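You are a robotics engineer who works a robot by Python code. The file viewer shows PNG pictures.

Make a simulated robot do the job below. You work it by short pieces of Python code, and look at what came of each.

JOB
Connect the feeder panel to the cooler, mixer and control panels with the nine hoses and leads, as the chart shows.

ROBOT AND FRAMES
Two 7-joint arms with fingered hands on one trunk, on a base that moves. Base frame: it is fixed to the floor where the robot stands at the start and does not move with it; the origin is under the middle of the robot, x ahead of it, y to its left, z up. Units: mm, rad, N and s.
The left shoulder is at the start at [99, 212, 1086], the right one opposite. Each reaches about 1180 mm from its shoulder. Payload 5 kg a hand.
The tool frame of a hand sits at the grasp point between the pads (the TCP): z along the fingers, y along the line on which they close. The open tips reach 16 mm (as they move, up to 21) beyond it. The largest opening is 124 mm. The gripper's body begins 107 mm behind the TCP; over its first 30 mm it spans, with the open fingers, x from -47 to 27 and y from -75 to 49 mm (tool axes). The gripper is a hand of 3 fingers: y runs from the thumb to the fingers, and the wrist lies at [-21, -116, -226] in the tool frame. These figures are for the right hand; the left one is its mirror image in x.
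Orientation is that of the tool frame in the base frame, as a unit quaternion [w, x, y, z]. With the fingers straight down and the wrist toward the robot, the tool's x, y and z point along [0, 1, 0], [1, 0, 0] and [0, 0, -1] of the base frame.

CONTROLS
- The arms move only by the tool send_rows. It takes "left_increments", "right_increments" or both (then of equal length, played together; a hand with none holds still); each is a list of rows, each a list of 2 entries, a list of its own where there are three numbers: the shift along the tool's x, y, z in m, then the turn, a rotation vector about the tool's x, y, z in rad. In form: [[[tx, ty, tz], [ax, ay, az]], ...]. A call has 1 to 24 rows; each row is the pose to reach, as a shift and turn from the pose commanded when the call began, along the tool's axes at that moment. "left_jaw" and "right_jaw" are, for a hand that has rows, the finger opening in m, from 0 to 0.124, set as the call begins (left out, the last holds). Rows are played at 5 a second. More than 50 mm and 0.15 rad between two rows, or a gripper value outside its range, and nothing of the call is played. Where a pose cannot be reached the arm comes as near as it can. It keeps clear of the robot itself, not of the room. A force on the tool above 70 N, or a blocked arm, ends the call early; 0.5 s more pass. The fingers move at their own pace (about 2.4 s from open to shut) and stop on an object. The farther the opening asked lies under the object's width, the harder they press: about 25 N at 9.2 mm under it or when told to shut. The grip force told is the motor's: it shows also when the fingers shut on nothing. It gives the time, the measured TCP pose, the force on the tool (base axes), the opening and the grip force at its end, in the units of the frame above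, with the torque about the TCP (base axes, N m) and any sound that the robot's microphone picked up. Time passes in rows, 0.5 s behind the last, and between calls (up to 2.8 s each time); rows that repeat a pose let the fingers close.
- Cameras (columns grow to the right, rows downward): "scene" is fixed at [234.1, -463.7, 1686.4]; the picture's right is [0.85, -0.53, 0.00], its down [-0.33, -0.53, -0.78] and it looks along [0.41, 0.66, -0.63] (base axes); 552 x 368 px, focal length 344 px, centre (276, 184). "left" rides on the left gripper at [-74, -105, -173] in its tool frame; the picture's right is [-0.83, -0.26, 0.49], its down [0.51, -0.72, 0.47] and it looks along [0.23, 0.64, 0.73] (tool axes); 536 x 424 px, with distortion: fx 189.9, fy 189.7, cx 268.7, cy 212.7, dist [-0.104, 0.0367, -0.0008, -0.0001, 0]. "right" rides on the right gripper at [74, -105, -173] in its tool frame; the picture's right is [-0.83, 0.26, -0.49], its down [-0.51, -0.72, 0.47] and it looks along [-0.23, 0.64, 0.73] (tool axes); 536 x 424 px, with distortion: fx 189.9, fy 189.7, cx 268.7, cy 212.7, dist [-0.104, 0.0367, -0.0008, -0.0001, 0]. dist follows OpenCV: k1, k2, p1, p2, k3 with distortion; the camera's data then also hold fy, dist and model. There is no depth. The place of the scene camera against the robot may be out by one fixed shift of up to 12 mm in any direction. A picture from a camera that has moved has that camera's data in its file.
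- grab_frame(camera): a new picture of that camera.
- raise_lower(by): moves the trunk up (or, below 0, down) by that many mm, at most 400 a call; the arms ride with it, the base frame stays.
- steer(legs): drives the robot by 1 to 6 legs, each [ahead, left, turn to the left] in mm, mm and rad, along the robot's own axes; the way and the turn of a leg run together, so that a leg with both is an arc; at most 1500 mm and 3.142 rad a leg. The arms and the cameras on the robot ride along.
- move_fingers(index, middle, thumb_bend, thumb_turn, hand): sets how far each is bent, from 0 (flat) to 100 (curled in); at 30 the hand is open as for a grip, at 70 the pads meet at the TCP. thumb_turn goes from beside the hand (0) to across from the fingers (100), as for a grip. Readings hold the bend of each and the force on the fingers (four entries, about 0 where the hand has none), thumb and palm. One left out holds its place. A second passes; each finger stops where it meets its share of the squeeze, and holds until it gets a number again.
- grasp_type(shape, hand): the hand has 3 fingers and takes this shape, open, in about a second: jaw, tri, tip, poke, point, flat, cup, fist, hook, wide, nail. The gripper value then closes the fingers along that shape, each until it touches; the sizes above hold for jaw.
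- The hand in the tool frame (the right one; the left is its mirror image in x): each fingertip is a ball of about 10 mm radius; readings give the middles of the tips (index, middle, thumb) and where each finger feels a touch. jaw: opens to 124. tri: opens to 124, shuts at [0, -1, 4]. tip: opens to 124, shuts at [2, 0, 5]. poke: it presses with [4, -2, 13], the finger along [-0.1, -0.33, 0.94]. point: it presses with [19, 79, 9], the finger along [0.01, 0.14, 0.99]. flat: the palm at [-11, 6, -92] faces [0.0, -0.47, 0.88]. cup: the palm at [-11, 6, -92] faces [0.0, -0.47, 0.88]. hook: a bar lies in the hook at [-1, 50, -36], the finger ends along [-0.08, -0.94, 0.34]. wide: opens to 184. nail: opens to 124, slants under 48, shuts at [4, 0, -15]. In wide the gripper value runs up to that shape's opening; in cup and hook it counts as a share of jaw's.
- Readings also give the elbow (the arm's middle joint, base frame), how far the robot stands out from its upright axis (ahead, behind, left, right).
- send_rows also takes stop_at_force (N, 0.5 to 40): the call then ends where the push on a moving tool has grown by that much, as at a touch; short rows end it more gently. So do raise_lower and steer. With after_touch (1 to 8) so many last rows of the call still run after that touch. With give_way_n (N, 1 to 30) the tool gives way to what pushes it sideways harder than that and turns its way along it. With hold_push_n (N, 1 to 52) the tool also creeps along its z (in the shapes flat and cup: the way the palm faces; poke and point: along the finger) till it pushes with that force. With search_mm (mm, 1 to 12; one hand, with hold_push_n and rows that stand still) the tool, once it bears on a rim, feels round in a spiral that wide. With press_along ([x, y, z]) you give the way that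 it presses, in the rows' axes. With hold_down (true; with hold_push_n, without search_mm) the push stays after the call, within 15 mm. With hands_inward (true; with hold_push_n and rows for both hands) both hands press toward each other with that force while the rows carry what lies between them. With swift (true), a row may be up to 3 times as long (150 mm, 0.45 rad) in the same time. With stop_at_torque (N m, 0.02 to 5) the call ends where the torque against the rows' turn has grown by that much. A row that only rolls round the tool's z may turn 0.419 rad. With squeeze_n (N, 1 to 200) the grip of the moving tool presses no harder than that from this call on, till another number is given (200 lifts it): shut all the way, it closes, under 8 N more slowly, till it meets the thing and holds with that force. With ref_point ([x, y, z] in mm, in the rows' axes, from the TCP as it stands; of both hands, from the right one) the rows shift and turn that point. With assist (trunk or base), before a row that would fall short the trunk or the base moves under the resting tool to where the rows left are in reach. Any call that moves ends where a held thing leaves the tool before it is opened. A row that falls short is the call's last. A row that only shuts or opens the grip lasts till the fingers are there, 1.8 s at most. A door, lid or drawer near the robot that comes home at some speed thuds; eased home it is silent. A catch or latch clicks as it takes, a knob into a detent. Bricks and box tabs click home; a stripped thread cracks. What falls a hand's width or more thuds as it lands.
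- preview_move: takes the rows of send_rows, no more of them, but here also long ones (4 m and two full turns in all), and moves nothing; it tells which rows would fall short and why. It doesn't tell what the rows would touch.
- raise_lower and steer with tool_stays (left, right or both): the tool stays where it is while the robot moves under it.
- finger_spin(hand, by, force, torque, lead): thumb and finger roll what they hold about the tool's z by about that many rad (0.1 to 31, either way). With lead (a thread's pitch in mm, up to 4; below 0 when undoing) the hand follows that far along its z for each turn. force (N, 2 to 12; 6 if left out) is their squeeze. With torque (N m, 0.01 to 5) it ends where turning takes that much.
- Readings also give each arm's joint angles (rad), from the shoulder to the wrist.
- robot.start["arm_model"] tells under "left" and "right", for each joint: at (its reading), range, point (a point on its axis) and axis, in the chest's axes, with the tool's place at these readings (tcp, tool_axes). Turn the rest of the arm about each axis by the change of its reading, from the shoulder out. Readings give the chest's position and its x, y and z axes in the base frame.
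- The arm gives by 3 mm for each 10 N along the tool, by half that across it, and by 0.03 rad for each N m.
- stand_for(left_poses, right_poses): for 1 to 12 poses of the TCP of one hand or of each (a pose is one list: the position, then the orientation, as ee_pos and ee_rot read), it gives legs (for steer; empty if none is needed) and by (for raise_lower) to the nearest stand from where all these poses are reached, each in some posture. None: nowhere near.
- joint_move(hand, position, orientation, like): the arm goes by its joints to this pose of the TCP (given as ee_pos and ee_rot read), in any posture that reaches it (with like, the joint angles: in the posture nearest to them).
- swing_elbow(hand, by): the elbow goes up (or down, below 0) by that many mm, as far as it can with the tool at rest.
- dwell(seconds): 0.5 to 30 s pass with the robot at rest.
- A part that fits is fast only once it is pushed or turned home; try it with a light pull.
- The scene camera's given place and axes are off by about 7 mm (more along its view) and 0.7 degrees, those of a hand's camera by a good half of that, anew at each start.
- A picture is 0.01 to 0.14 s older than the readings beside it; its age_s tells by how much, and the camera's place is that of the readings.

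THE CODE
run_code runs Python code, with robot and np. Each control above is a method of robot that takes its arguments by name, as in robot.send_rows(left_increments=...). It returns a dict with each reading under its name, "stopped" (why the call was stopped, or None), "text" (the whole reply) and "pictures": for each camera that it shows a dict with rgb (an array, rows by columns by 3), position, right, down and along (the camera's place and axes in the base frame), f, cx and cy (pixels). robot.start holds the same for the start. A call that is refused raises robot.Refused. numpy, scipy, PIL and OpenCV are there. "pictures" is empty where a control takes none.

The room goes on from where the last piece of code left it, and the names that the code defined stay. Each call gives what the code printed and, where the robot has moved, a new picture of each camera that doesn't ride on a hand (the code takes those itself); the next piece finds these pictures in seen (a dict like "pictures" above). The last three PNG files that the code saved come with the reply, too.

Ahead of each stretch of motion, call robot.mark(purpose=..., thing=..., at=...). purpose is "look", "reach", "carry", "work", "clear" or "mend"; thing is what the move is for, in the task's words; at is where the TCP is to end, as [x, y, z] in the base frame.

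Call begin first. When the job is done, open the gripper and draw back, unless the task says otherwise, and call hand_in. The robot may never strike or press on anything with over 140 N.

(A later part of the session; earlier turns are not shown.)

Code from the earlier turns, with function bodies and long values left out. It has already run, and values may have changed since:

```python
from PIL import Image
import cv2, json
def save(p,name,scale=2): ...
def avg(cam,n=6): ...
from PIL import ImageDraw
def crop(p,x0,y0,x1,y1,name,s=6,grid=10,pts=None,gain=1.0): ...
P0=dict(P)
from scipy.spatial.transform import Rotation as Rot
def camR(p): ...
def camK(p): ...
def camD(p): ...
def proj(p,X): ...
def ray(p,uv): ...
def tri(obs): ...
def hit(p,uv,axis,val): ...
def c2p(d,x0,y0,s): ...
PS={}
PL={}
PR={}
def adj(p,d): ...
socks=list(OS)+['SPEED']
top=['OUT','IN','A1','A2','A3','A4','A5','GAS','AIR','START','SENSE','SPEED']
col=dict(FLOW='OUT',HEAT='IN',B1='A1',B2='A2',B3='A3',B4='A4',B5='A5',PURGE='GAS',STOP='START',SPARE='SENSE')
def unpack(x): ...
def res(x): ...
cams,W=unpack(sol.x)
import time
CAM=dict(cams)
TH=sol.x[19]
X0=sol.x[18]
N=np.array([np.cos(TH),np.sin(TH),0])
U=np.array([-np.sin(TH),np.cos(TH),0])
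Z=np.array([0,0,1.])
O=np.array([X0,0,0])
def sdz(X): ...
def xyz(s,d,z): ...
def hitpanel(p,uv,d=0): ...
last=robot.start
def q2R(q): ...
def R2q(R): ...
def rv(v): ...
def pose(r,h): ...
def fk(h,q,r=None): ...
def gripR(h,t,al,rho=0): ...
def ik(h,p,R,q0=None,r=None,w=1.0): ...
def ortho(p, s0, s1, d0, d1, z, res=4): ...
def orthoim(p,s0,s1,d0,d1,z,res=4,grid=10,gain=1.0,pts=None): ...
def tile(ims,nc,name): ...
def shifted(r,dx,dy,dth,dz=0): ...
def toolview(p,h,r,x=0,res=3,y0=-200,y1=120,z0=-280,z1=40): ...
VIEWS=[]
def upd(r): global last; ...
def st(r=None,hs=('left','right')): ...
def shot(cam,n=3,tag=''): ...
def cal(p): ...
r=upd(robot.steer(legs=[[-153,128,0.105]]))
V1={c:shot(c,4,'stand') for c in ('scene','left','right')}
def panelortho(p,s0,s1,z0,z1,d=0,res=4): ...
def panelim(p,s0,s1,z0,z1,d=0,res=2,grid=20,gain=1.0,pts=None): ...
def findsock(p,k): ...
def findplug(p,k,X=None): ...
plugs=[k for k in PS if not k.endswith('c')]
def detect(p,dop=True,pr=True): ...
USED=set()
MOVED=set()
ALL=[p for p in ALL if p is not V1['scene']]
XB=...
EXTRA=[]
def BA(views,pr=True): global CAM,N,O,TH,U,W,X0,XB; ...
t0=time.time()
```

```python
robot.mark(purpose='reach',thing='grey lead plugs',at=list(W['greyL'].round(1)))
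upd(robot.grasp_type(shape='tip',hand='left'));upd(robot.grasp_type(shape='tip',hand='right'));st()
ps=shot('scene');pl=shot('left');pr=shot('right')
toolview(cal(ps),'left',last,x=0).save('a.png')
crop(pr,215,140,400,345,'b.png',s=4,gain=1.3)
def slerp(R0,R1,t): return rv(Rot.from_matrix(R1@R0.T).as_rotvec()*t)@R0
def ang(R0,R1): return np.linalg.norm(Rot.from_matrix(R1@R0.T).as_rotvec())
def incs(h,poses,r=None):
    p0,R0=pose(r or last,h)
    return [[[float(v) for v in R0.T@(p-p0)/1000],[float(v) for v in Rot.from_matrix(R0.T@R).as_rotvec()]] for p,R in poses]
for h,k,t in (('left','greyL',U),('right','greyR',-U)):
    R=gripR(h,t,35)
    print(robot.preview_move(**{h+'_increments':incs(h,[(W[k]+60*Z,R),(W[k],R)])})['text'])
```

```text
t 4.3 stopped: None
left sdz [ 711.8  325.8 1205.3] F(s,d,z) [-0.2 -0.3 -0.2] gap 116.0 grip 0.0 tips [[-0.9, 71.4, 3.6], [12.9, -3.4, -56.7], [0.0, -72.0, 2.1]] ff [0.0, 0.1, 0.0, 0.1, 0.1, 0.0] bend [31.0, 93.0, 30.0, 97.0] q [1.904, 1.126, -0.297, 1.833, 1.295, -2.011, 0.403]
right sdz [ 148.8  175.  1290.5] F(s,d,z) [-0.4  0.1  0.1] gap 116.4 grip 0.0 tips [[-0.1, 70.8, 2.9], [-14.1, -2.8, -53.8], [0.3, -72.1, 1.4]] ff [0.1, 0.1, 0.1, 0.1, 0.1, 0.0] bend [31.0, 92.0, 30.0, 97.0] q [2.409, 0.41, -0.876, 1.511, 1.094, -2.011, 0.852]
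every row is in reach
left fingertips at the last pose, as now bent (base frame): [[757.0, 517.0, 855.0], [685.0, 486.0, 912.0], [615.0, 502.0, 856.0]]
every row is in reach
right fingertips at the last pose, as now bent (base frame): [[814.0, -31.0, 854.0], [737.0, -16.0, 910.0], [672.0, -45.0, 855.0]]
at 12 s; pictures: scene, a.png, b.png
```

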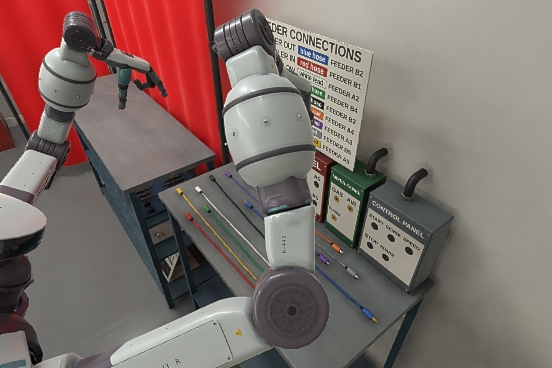

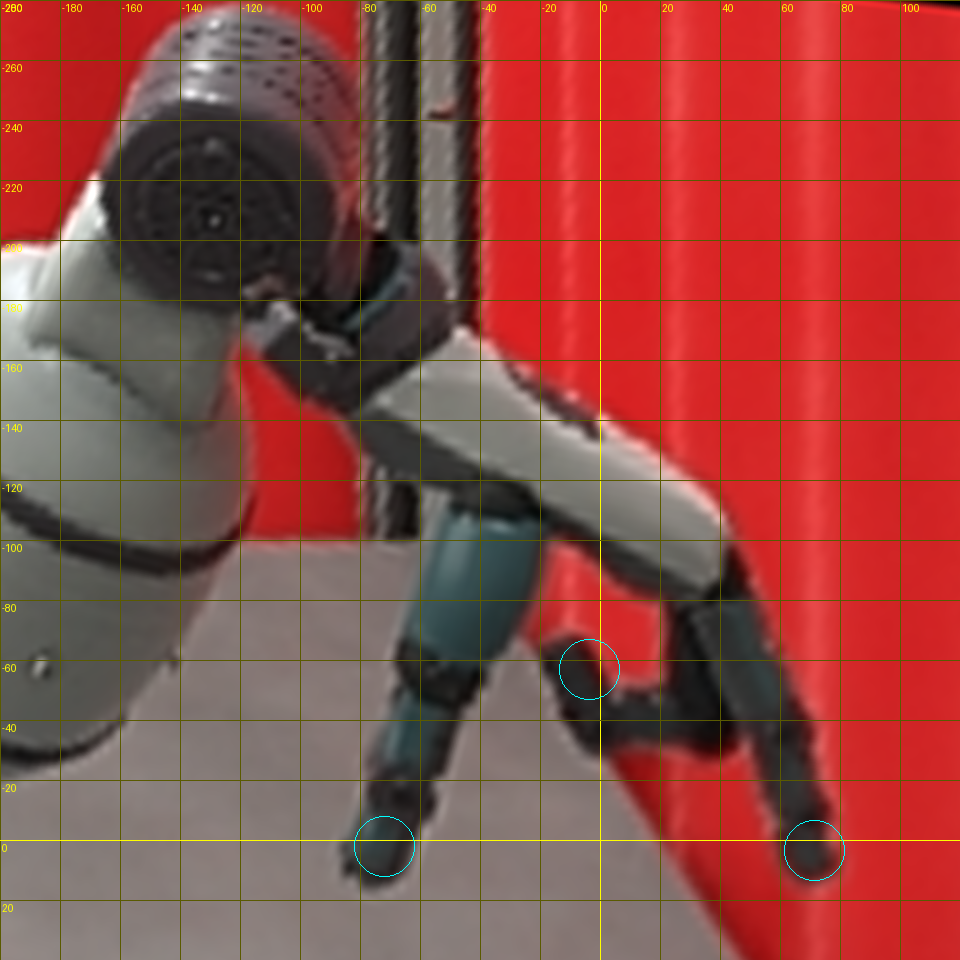

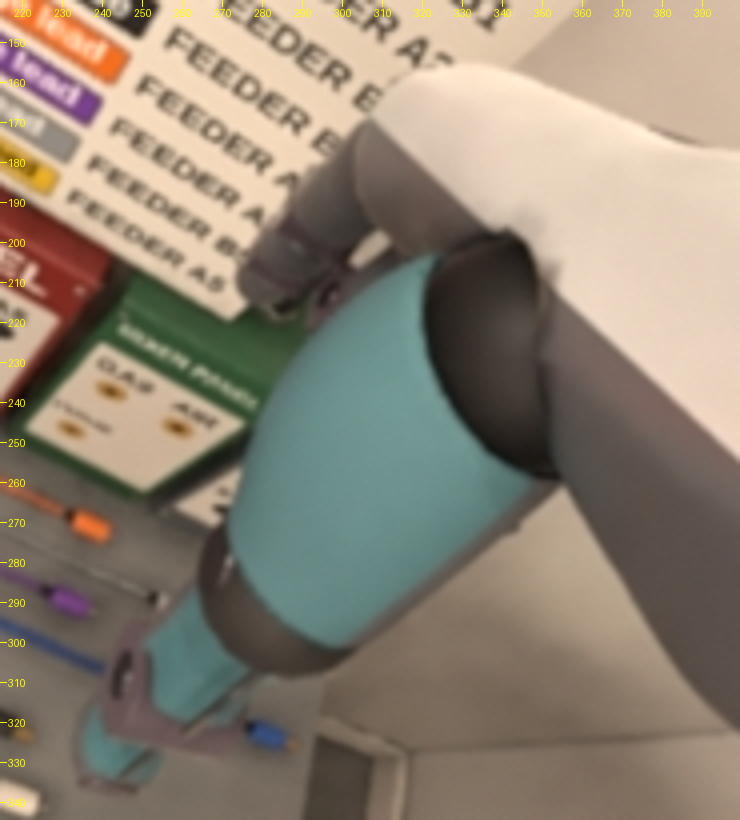

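```python
from scipy.interpolate import BSpline
def curve(h,wps,start=None,m=200):
    p0,R0=start or pose(last,h)
    C=[np.r_[p0,0,0,0]]+[np.r_[p,Rot.from_matrix(R@R0.T).as_rotvec()] for p,R in wps];C=np.array(C)
    k=min(2,len(C)-1);n=len(C);t=np.r_[[0]*k,np.linspace(0,1,n-k+1),[1]*k]
    Q=BSpline(t,C,k)(np.linspace(0,1,m));return Q,R0
def plan(wp,v=40,w=.125,nmin=2,n=None):
    cs={h:curve(h,wp[h]) for h in wp};L_={}
    for h,(Q,R0) in cs.items():
        d=np.diff(Q,axis=0);L_[h]=np.r_[0,np.cumsum(np.maximum(np.linalg.norm(d[:,:3],axis=1)/v,np.linalg.norm(d[:,3:],axis=1)/w)+1e-9)]
    Lm=max(l[-1] for l in L_.values())
    if n is None:
        n=nmin
        while True:
            sp=np.minimum(1,np.minimum(np.arange(n)+1,n-np.arange(n))/3.)
            if sp.sum()>=Lm: break
            n+=1
    sp=np.minimum(1,np.minimum(np.arange(n)+1,n-np.arange(n))/3.);f=np.cumsum(sp)/sp.sum();out={}
    for h,(Q,R0) in cs.items():
        q=np.array([np.interp(f*L_[h][-1],L_[h],Q[:,j]) for j in range(6)]).T
        out[h]=[(a[:3],rv(a[3:])@R0) for a in q]
    return out
def run(rows,jaw=None,check=False,quiet=True,**kw):
    n=len(next(iter(rows.values())))
    for i in range(0,n,24):
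        a={h+'_increments':incs(h,rows[h][i:i+24]) for h in rows}
        if check:
            for h in rows:
                t=robot.preview_move(**{h+'_increments':a[h+'_increments']})['text']
                if not t.startswith('every row'): print(h,t);raise RuntimeError('not in reach')
        for h in (jaw or {}): a[h+'_jaw']=jaw[h]/1000
        r=upd(robot.send_rows(**a,**kw))
        extra=[l for l in r['text'].split('\n') if not l.startswith(('left_','right_','t:','trunk travel','robot x','stands out','chest '))]
        if extra: print('>>',' | '.join(extra))
        if r['stopped']: break
    return r
def go(wp,jaw=None,v=40,w=.125,nmin=2,n=None,**kw): return run(plan(wp,v,w,nmin,n),jaw,**kw)
AL=35
RL=gripR('left',U,AL);RR=gripR('right',-U,AL)
tl=W['greyL']+55*Z;tr=W['greyR']+55*Z
robot.mark(purpose='reach',thing='grey lead plugs',at=list(tr.round(1)))
rows=plan({'left':[(tl+90*Z-45*N,RL),(tl,RL)],'right':[(tr+110*Z-45*N,RR),(tr,RR)]});print(len(rows['left']))
r=run(rows,jaw={'left':26,'right':26},check=True);st();print(r['pictures'].keys())
pl=shot('left',3,'greyhover');pr=shot('right',3,'greyhover')
save(pl,'a.png');save(pr,'b.png')
```

```text
13
>> left joints allow a turn about the tool's z of: [2.793, -0.698] | right joints allow a turn about the tool's z of: [1.92, -2.793]
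t 15.9 stopped: None
left sdz [517.9  75.1 912.7] F(s,d,z) [ 0.4  0.1 -0.5] gap 24.2 grip 0.0 tips [[-2.3, 22.5, 4.5], [12.9, -3.4, -56.7], [0.0, -24.3, 4.1]] ff [0.1, 0.0, 0.0, 0.0, 0.0, 0.0] bend [61.0, 93.0, 62.0, 100.0] q [1.937, 0.712, -1.15, 1.676, 0.524, -1.726, 0.501]
right sdz [-28.3  74.8 911.1] F(s,d,z) [-0.4  0.4  0.3] gap 27.8 grip 0.0 tips [[1.7, 21.7, 4.8], [-13.2, -3.5, -57.6], [0.5, -24.5, 3.4]] ff [0.1, 0.0, 0.0, 0.0, 0.0, 0.0] bend [61.0, 93.0, 62.0, 100.0] q [2.224, 0.681, -1.559, 1.665, 0.733, -1.641, 0.735]
dict_keys([])
at 16 s; pictures: scene, a.png, b.png
```

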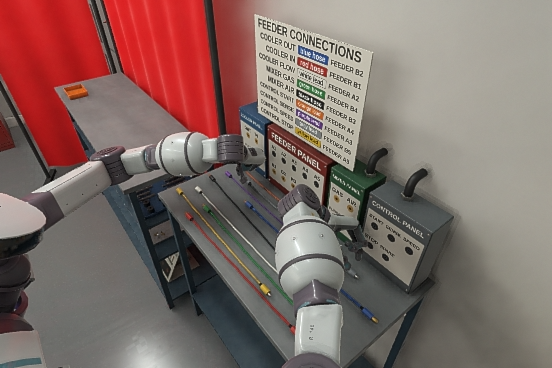

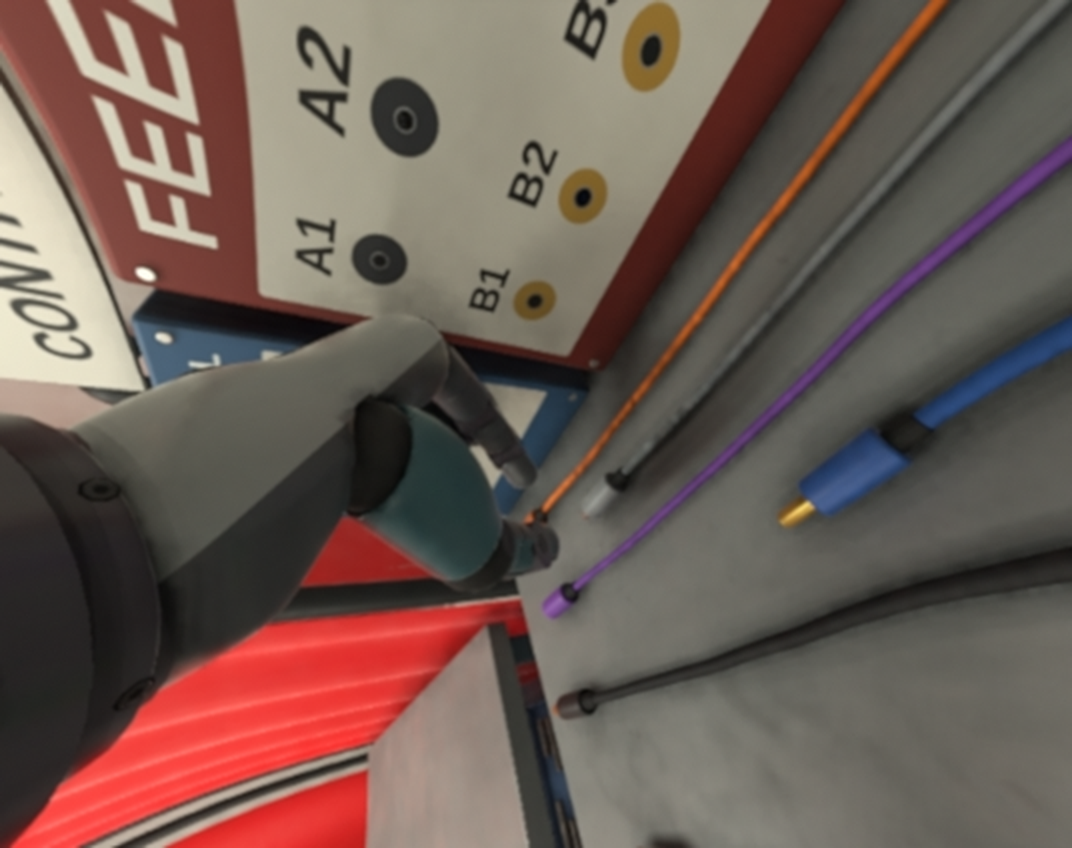

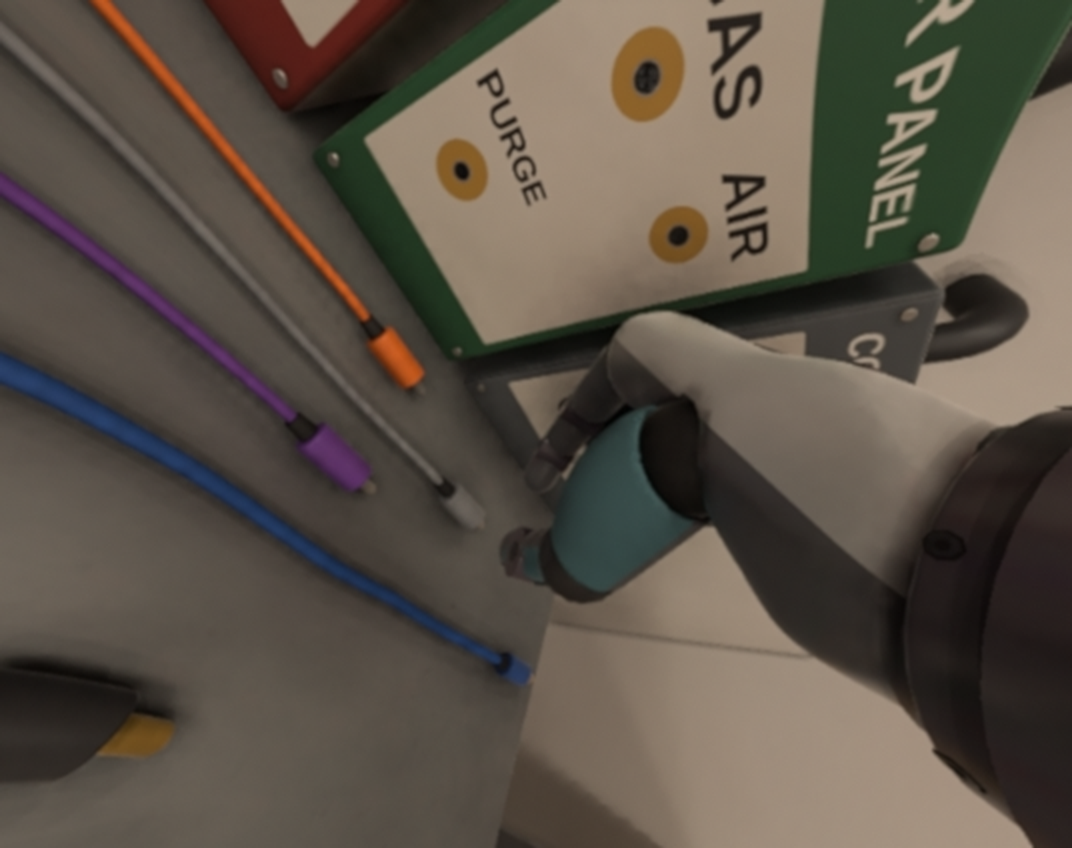

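```python
for p in (pl,pr): detect(p)
ALL+=[pl,pr];BA(ALL)
def cal(p): return adj(p,CAM[p['cam']]+(0.01 if p['cam']=='scene' else 1)*p.get('dv',np.zeros(6))*np.array([.4,.4,.4,.001,.001,.001]))
ims=[]
for p,k in ((pl,'greyL'),(pr,'greyR'),(pl,'blueL'),(pr,'purpleR')):
    s,d,z=sdz(W[k]);print(k,s,d,z);ims.append(orthoim(cal(p),s-45,s+45,d-25,d+25,z,res=6,gain=1.3,pts=[(s,d),(s-15,d),(s+15,d)]))
for p,k in ((pl,'A2'),(pl,'B3'),(pr,'GAS'),(pr,'AIR')):
    s,d,z=sdz(W[k]);ims.append(panelim(cal(p),s-25,s+25,z-15,z+15,res=10,grid=5,gain=1.2,pts=[(s,z)]))
tile(ims,2,'a.png')
for h in('left','right'):
    p,R=pose(last,h);print(h,np.degrees(Rot.from_matrix(R@(RL if h=='left' else RR).T).as_rotvec()))
```

```text
left greyhover A2(1.1,4.7) B1(1.3,4.6) B2(1.2,4.5) blueL(3.7,-1.1,451)
right greyhover PURGE(-0.3,1.8) orangeR(-1.2,-0.8,541) purpleR(-1.9,-0.3,477) blueR(-5.5,0.2,432)
chi2 60.59147051445337 401 plane [ 811.2     0.1  1001.87  922.01  862.18] th 0.1045 sd [1.77 0.   0.85 0.87 0.93] s [ 601.54  545.46  435.76  379.63  323.59  267.71  211.64  121.9    65.74  -25.21  -81.17 -137.43] sd [0.88 0.83 0.81]
scene [-6.04 -3.65  2.88] [ 0.21 -0.25  0.12]
left [ 3.69  1.32 -2.82] [-0.32  0.37  0.24]
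right [ 3.21 -0.81  0.82] [0.32 0.17 0.16]
dv [0.0, 1.9, 0.5, 1.5, 0.7, 0.6, 0.4]
greyL 515.6437172504814 73.35354332946002 862.1828287764937
greyR -30.212347096464526 72.80991200283063 862.1828287764937
blueL 398.8859458536456 143.07378651537707 862.1828287764937
purpleR 55.56346492098007 103.3819374184774 862.1828287764937
left [-0.21  0.06  0.24]
right [-0.18  0.05 -0.15]
at 16 s; pictures: a.png
```

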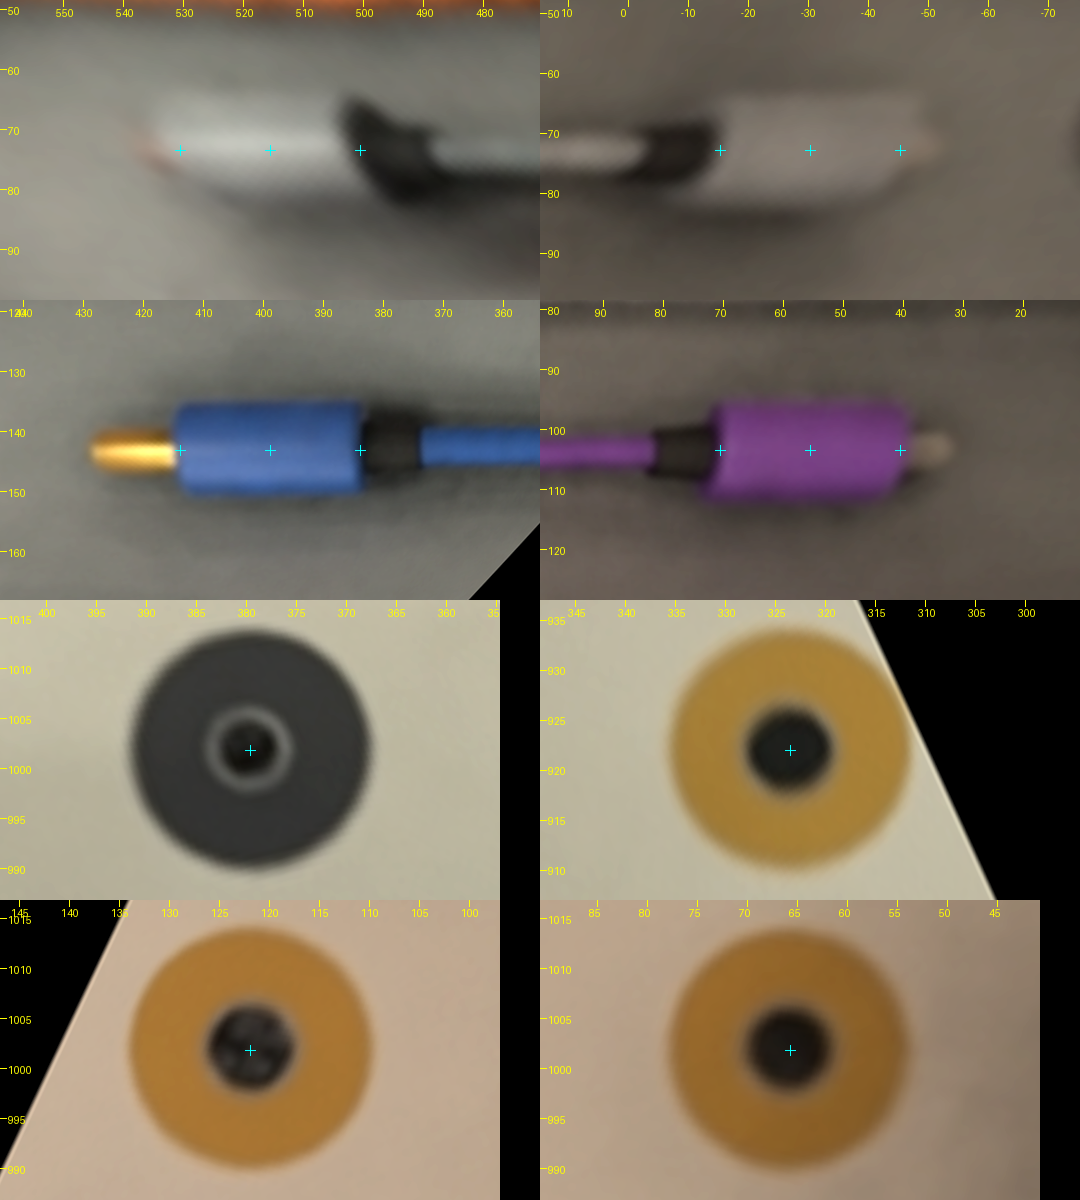

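```python
def mid(h,r=None):
    t=np.array((r or last)[h+'_fingertips']);return (t[0]+t[2])/2
def tipsw(h,r=None):
    p,R=pose(r or last,h);return p+np.array((r or last)[h+'_fingertips'])[[0,2]]@R.T
def pinch(h,r=None): return tipsw(h,r).mean(0)
def tcp_for(h,X,R): return X-R@mid(h)
MOVED|={'greyL','greyR'}
XL=xyz(515.8-2,73.5,867.5);XR=xyz(-30.5+2,73.0,867.5)
robot.mark(purpose='reach',thing='grey lead plugs',at=list(tcp_for('right',XR-3*Z,RR).round(1)))
go({'left':[(tcp_for('left',XL+3*Z,RL),RL)],'right':[(tcp_for('right',XR+3*Z,RR),RR)]},v=20);st()
print(sdz(tipsw('left')),sdz(tipsw('right')))
go({'left':[(tcp_for('left',XL-6*Z,RL),RL)],'right':[(tcp_for('right',XR-6*Z,RR),RR)]},n=7,stop_at_force=2.5);st()
print(sdz(tipsw('left')),sdz(tipsw('right')))
pl=shot('left',3,'greydown');pr=shot('right',3,'greydown')
def zoom(p,cx,cy,w,h,s=6,gain=1.0,pts=None):
    x0=int(cx-w/2);y0=int(cy-h/2);crop(p,max(0,x0),max(0,y0),min(p['rgb'].shape[1],x0+w),min(p['rgb'].shape[0],y0+h),'/tmp/z.png',s=s,gain=gain,pts=pts);return Image.open('/tmp/z.png').copy()
tile([zoom(pl,270,250,90,90,8,1.2,proj(cal(pl),tipsw('left'))),zoom(pr,270,250,90,90,8,1.5,proj(cal(pr),tipsw('right')))],2,'a.png')
```

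```text
>> left joints allow a turn about the tool's z of: [2.967, -0.698] | right joints allow a turn about the tool's z of: [2.094, -2.793]
t 17.2 stopped: None
left sdz [513.3  72.3 875.9] F(s,d,z) [0.3 0.1 0.3] gap 24.2 grip 0.0 tips [[-2.3, 22.5, 4.5], [12.9, -3.4, -56.7], [0.0, -24.3, 4.1]] ff [0.0, 0.0, 0.0, 0.0, 0.0, 0.0] bend [61.0, 93.0, 62.0, 100.0] q [1.901, 0.714, -1.182, 1.684, 0.492, -1.693, 0.532]
right sdz [-28.2  71.3 875.1] F(s,d,z) [-0.7 -0.1 -0.2] gap 27.8 grip 0.1 tips [[1.7, 21.7, 4.8], [-13.2, -3.5, -57.6], [0.5, -24.5, 3.4]] ff [0.0, 0.0, 0.1, 0.0, 0.0, 0.0] bend [61.0, 93.0, 62.0, 100.0] q [2.187, 0.684, -1.583, 1.67, 0.702, -1.606, 0.766]
[[513.98  49.75 870.92]
 [515.8   96.54 872.53]] [[-29.47  49.63 870.18]
 [-29.88  95.83 872.04]]
>> left joints allow a turn about the tool's z of: [2.967, -0.698] | right joints allow a turn about the tool's z of: [2.094, -2.793] | the right forearm leant on something, up to 59 N | hardest press of base, trunk or arm so far: 58 N | stopped in row 7 (left hand): the force on the tool changed by as much as was asked; the commanded pose now lies on the row's line, as far along as the tool got
t 19.1 stopped: stopped in row 7 (left hand): the force on the tool changed by as much as was asked; the commanded pose now lies on the row's line, as far along as the tool got
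left sdz [513.1  71.4 868.6] F(s,d,z) [-0.1  0.3  1.8] gap 24.9 grip 0.1 tips [[-2.3, 22.5, 4.5], [12.9, -3.4, -56.7], [0.0, -24.3, 4.1]] ff [0.0, 0.0, 0.1, 0.0, 0.0, 0.0] bend [61.0, 93.0, 62.0, 100.0] q [1.888, 0.714, -1.176, 1.681, 0.492, -1.682, 0.539]
right sdz [-27.7  69.1 875.2] F(s,d,z) [ 0.4  0.1 -0.5] gap 27.8 grip 0.1 tips [[1.7, 21.7, 4.8], [-13.2, -3.5, -57.6], [0.5, -24.5, 3.4]] ff [0.0, 0.0, 0.0, 0.0, 0.0, 0.1] bend [61.0, 93.0, 62.0, 100.0] q [2.182, 0.682, -1.578, 1.669, 0.691, -1.606, 0.773]
[[513.66  48.86 863.61]
 [515.65  95.65 865.21]] [[-29.06  47.32 870.53]
 [-29.31  93.53 871.85]]
at 19 s; hardest press of base, trunk or arm so far: 58 N; pictures: scene, z.png, a.png
```

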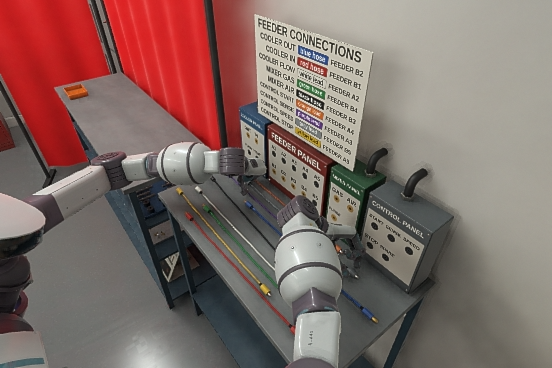

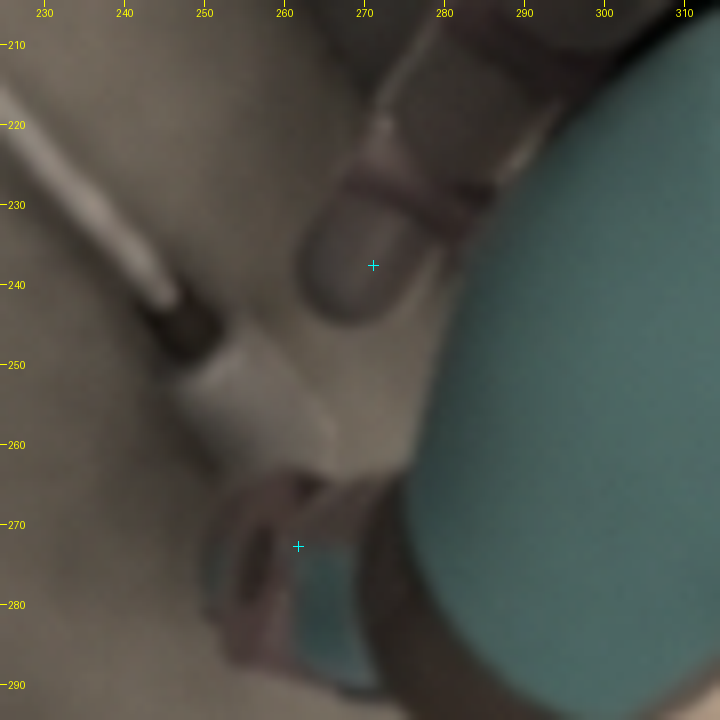

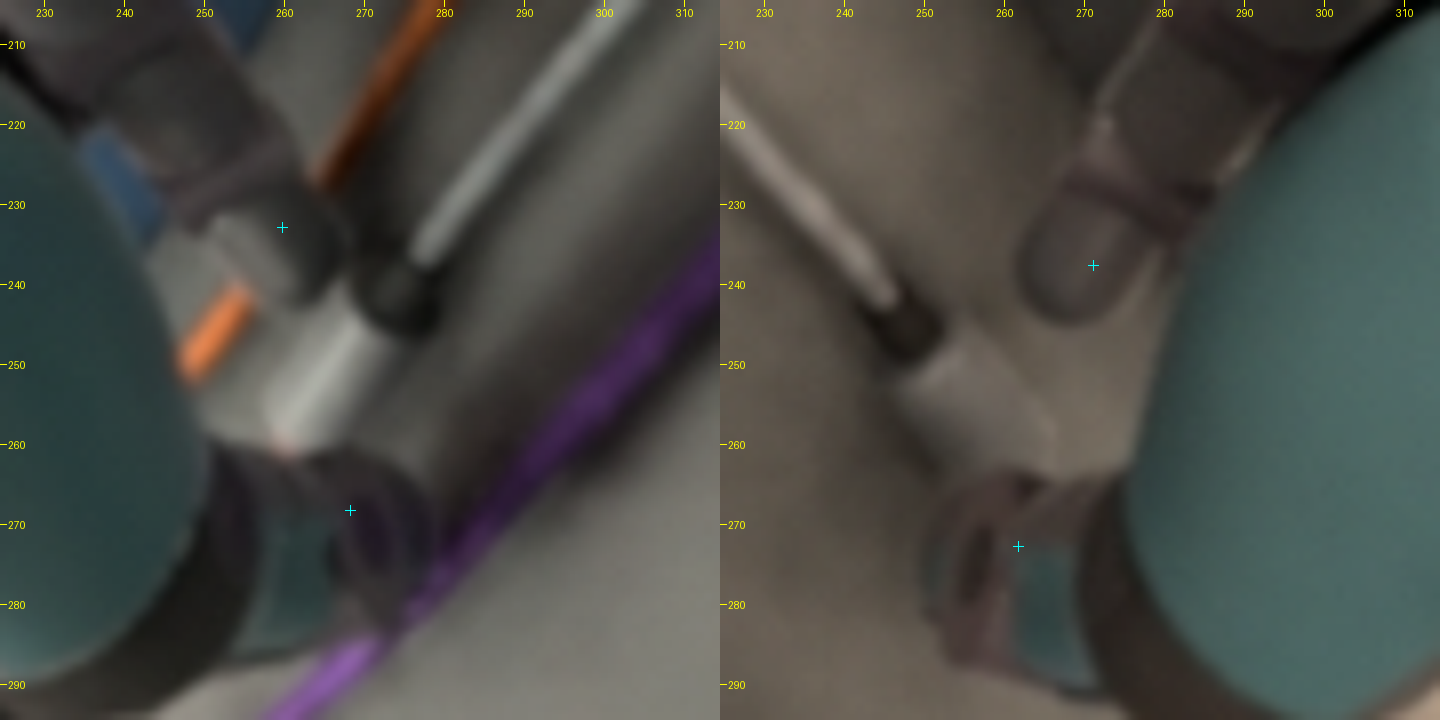

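```python
import os
def zoom(p,cx,cy,w,h,s=6,gain=1.0,pts=None):
    x0=int(cx-w/2);y0=int(cy-h/2);crop(p,max(0,x0),max(0,y0),min(p['rgb'].shape[1],x0+w),min(p['rgb'].shape[0],y0+h),'/tmp/z.bmp',s=s,gain=gain,pts=pts);return Image.open('/tmp/z.bmp').copy()
print(last['text'])
J=fk('right',last['right_joint angles'])[2];print(J,sdz(J));print(sdz(fk('left',last['left_joint angles'])[2]))
ps=shot('scene',4)
crop(ps,180,120,440,368,'a.png',s=5,pts=proj(cal(ps),J))
save(pl,'b.png');save(pr,'c.png')
```

```text
t: 19.1
left_ee_pos: [686.7, 502.9, 868.6]
left_ee_rot: [-0.221, 0.641, 0.707, 0.201]
left_wrist_force: [-0.3, -0.1, 1.8]
left_wrist_torque: [0.01, 0.06, 0.0]
left_finger_gap: 24.9
left_grasp_force: 0.1
left_shape: tip
left_bend: [61.0, 93.0, 62.0, 100.0]
left_finger forces: [0.0, 0.0, 0.1, 0.0, 0.0, 0.0]
left_fingertips: [[-2.3, 22.5, 4.5], [12.9, -3.4, -56.7], [0.0, -24.3, 4.1]]
left_joint angles: [1.888, 0.714, -1.176, 1.681, 0.492, -1.682, 0.539]
left_elbow: [254.0, 664.4, 981.7]
right_ee_pos: [745.4, -34.8, 875.2]
right_ee_rot: [0.226, 0.639, 0.708, -0.196]
right_wrist_force: [-0.1, 0.4, -0.5]
right_wrist_torque: [-0.02, 0.0, 0.0]
right_finger_gap: 27.8
right_grasp_force: 0.1
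right_shape: tip
right_bend: [61.0, 93.0, 62.0, 100.0]
right_finger forces: [0.0, 0.0, 0.0, 0.0, 0.0, 0.1]
right_fingertips: [[1.7, 21.7, 4.8], [-13.2, -3.5, -57.6], [0.5, -24.5, 3.4]]
right_joint angles: [2.182, 0.682, -1.578, 1.669, 0.691, -1.606, 0.773]
right_elbow: [382.6, -309.0, 1077.4]
left joints allow a turn about the tool's z of: [2.967, -0.698]
right joints allow a turn about the tool's z of: [2.094, -2.793]
the right forearm leant on something, up to 59 N
trunk travel left (down, up): [-276.0, 287.0]
robot x, y, heading: [-162.6, 115.3, 0.104]
stands out: [940.0, 298.0, 593.0, 565.0]
chest position: [-78.2, 128.3, 1098.7]
chest axes: [[0.8039, 0.0843, -0.5888], [-0.1046, 0.9945, -0.0004], [0.5855, 0.0619, 0.8083]]
hardest press of base, trunk or arm so far: 58 N
stopped in row 7 (left hand): the force on the tool changed by as much as was asked; the commanded pose now lies on the row's line, as far along as the tool got
[[ -48.73    2.69 1086.98]
 [ -39.98  -80.55 1087.01]
 [  80.23 -158.93 1084.95]
 [ 380.44 -311.58 1079.59]
 [ 477.35 -202.75 1076.53]
 [ 615.78   63.71 1071.24]
 [ 651.66   42.18 1035.57]] [[  92.37  854.96 1086.98]
 [   8.67  854.94 1087.01]
 [ -81.82  743.56 1084.95]
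 [-264.95  460.91 1079.59]
 [-166.82  353.18 1076.53]
 [  83.75  187.71 1071.24]
 [  58.59  154.27 1035.57]]
[[ 348.27  855.04 1086.87]
 [ 432.06  855.07 1086.84]
 [ 526.09  751.91 1053.43]
 [ 720.43  486.19  982.05]
 [ 632.9   371.54 1003.43]
 [ 403.1   188.2  1065.06]
 [ 427.99  154.93 1028.91]]
at 19 s; hardest press of base, trunk or arm so far: 58 N; pictures: a.png, b.png, c.png
```

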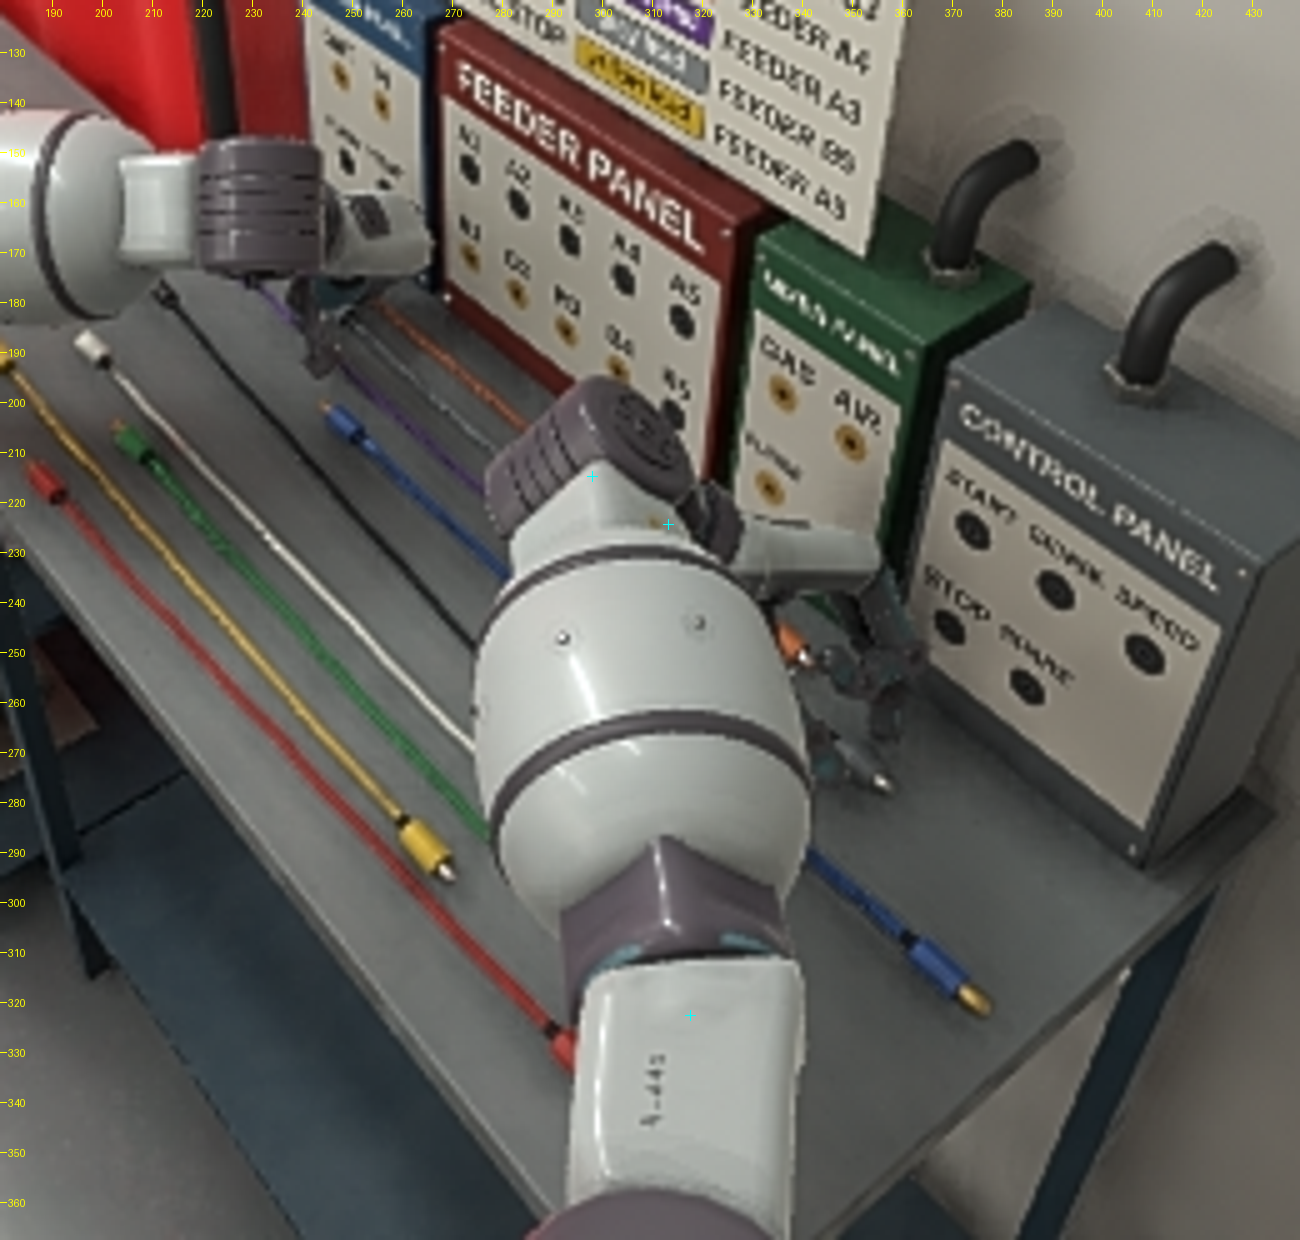

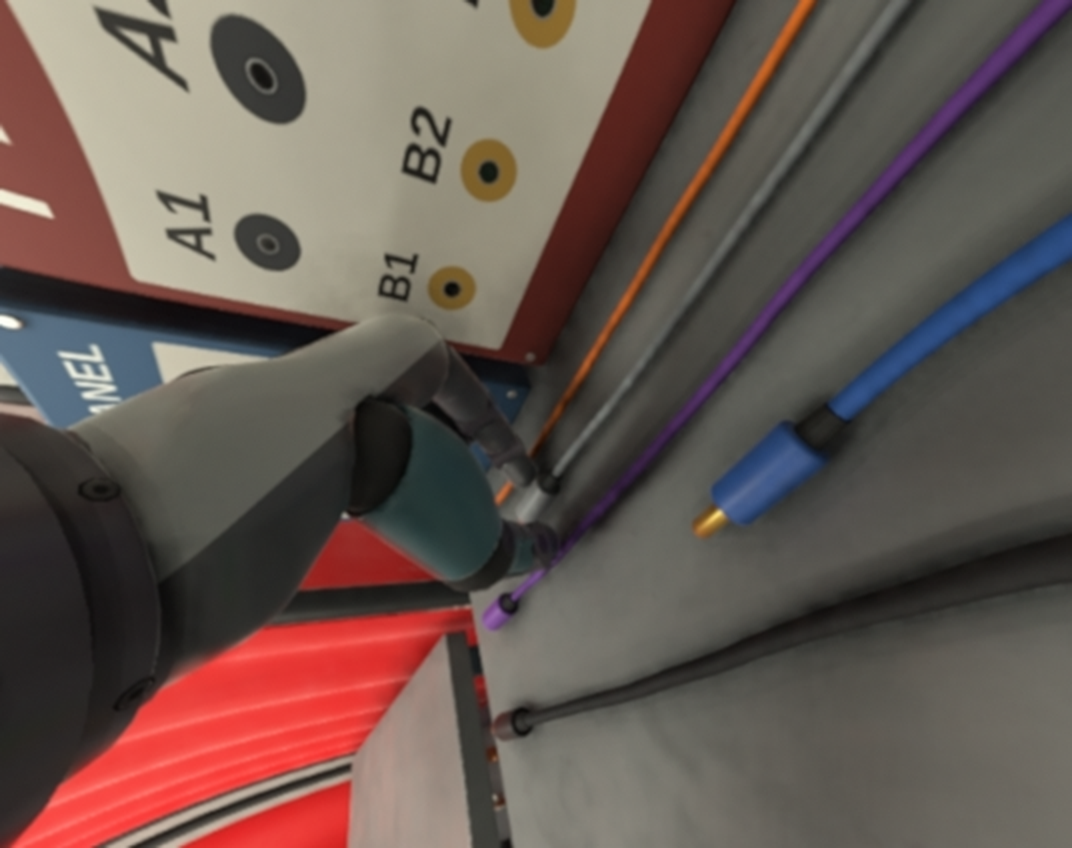

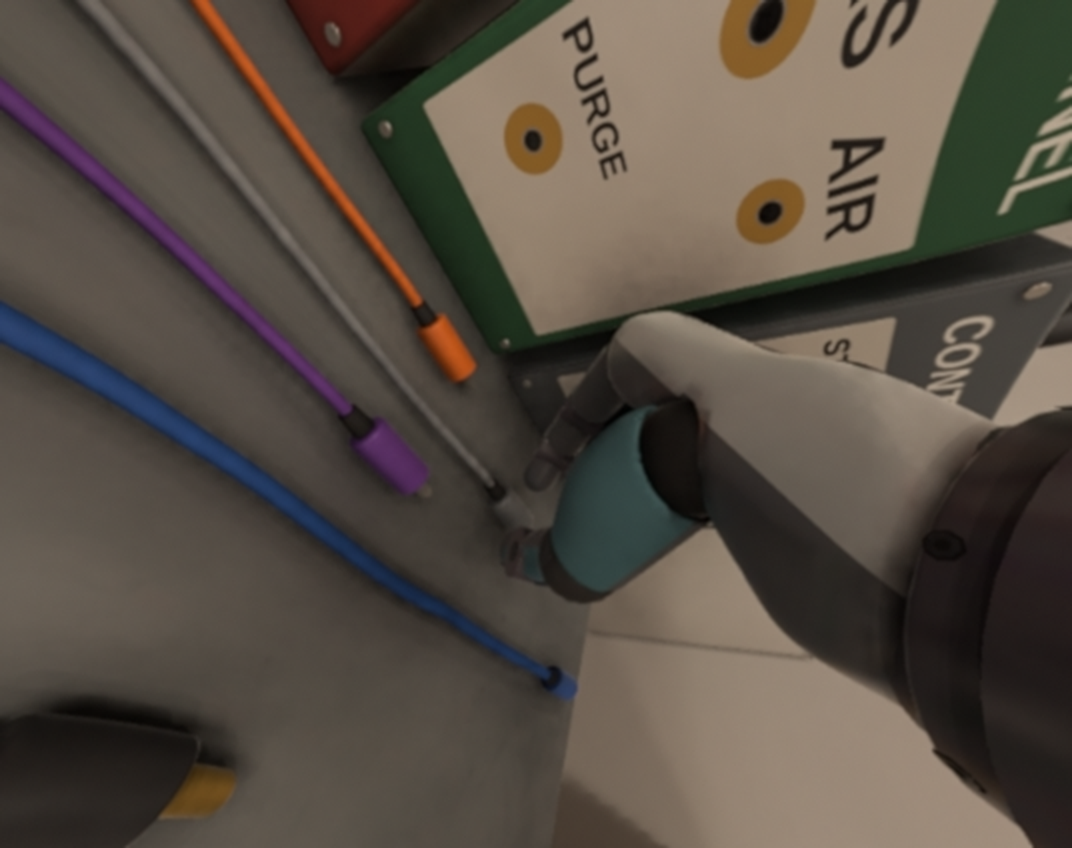

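```python
tile([zoom(P0['right'],300,360,220,128,5,1.6),zoom(V1['right'],330,360,220,128,5,1.6)],1,'a.png')
tile([zoom(P0['scene'],340,320,240,96,5,1.3),zoom(V1['scene'],340,320,240,96,5,1.3),zoom(ps,340,320,240,96,5,1.3)],1,'b.png')
for p in (P0['right'],V1['right'],V1['scene'],P0['scene'],V1['left'],P0['left']):
    print(p['cam'],p['tag'],[proj(cal(p),X)[0].round() for X in (J[3]-70*Z,J[4]-60*Z,(J[4]+J[5])/2-90*Z)])
print(robot.grab_frame(camera='right')['text'])
```

```text
right start [array([ 181., 1460.]), array([179., 611.]), array([133., 440.])]
right stand [array([353., 590.]), array([308., 435.]), array([261., 366.])]
scene stand [array([308., 423.]), array([315., 338.]), array([304., 284.])]
scene start [array([308., 423.]), array([315., 338.]), array([304., 284.])]
left stand [array([21647080., -6167908.]), array([ 72834., -26085.]), array([2377., -614.])]
left start [array([ 2.48e+09, -2.93e+08]), array([135575., -21966.]), array([2052.,  -37.])]
taken
at 19 s; hardest press of base, trunk or arm so far: 58 N; pictures: a.png, b.png
```

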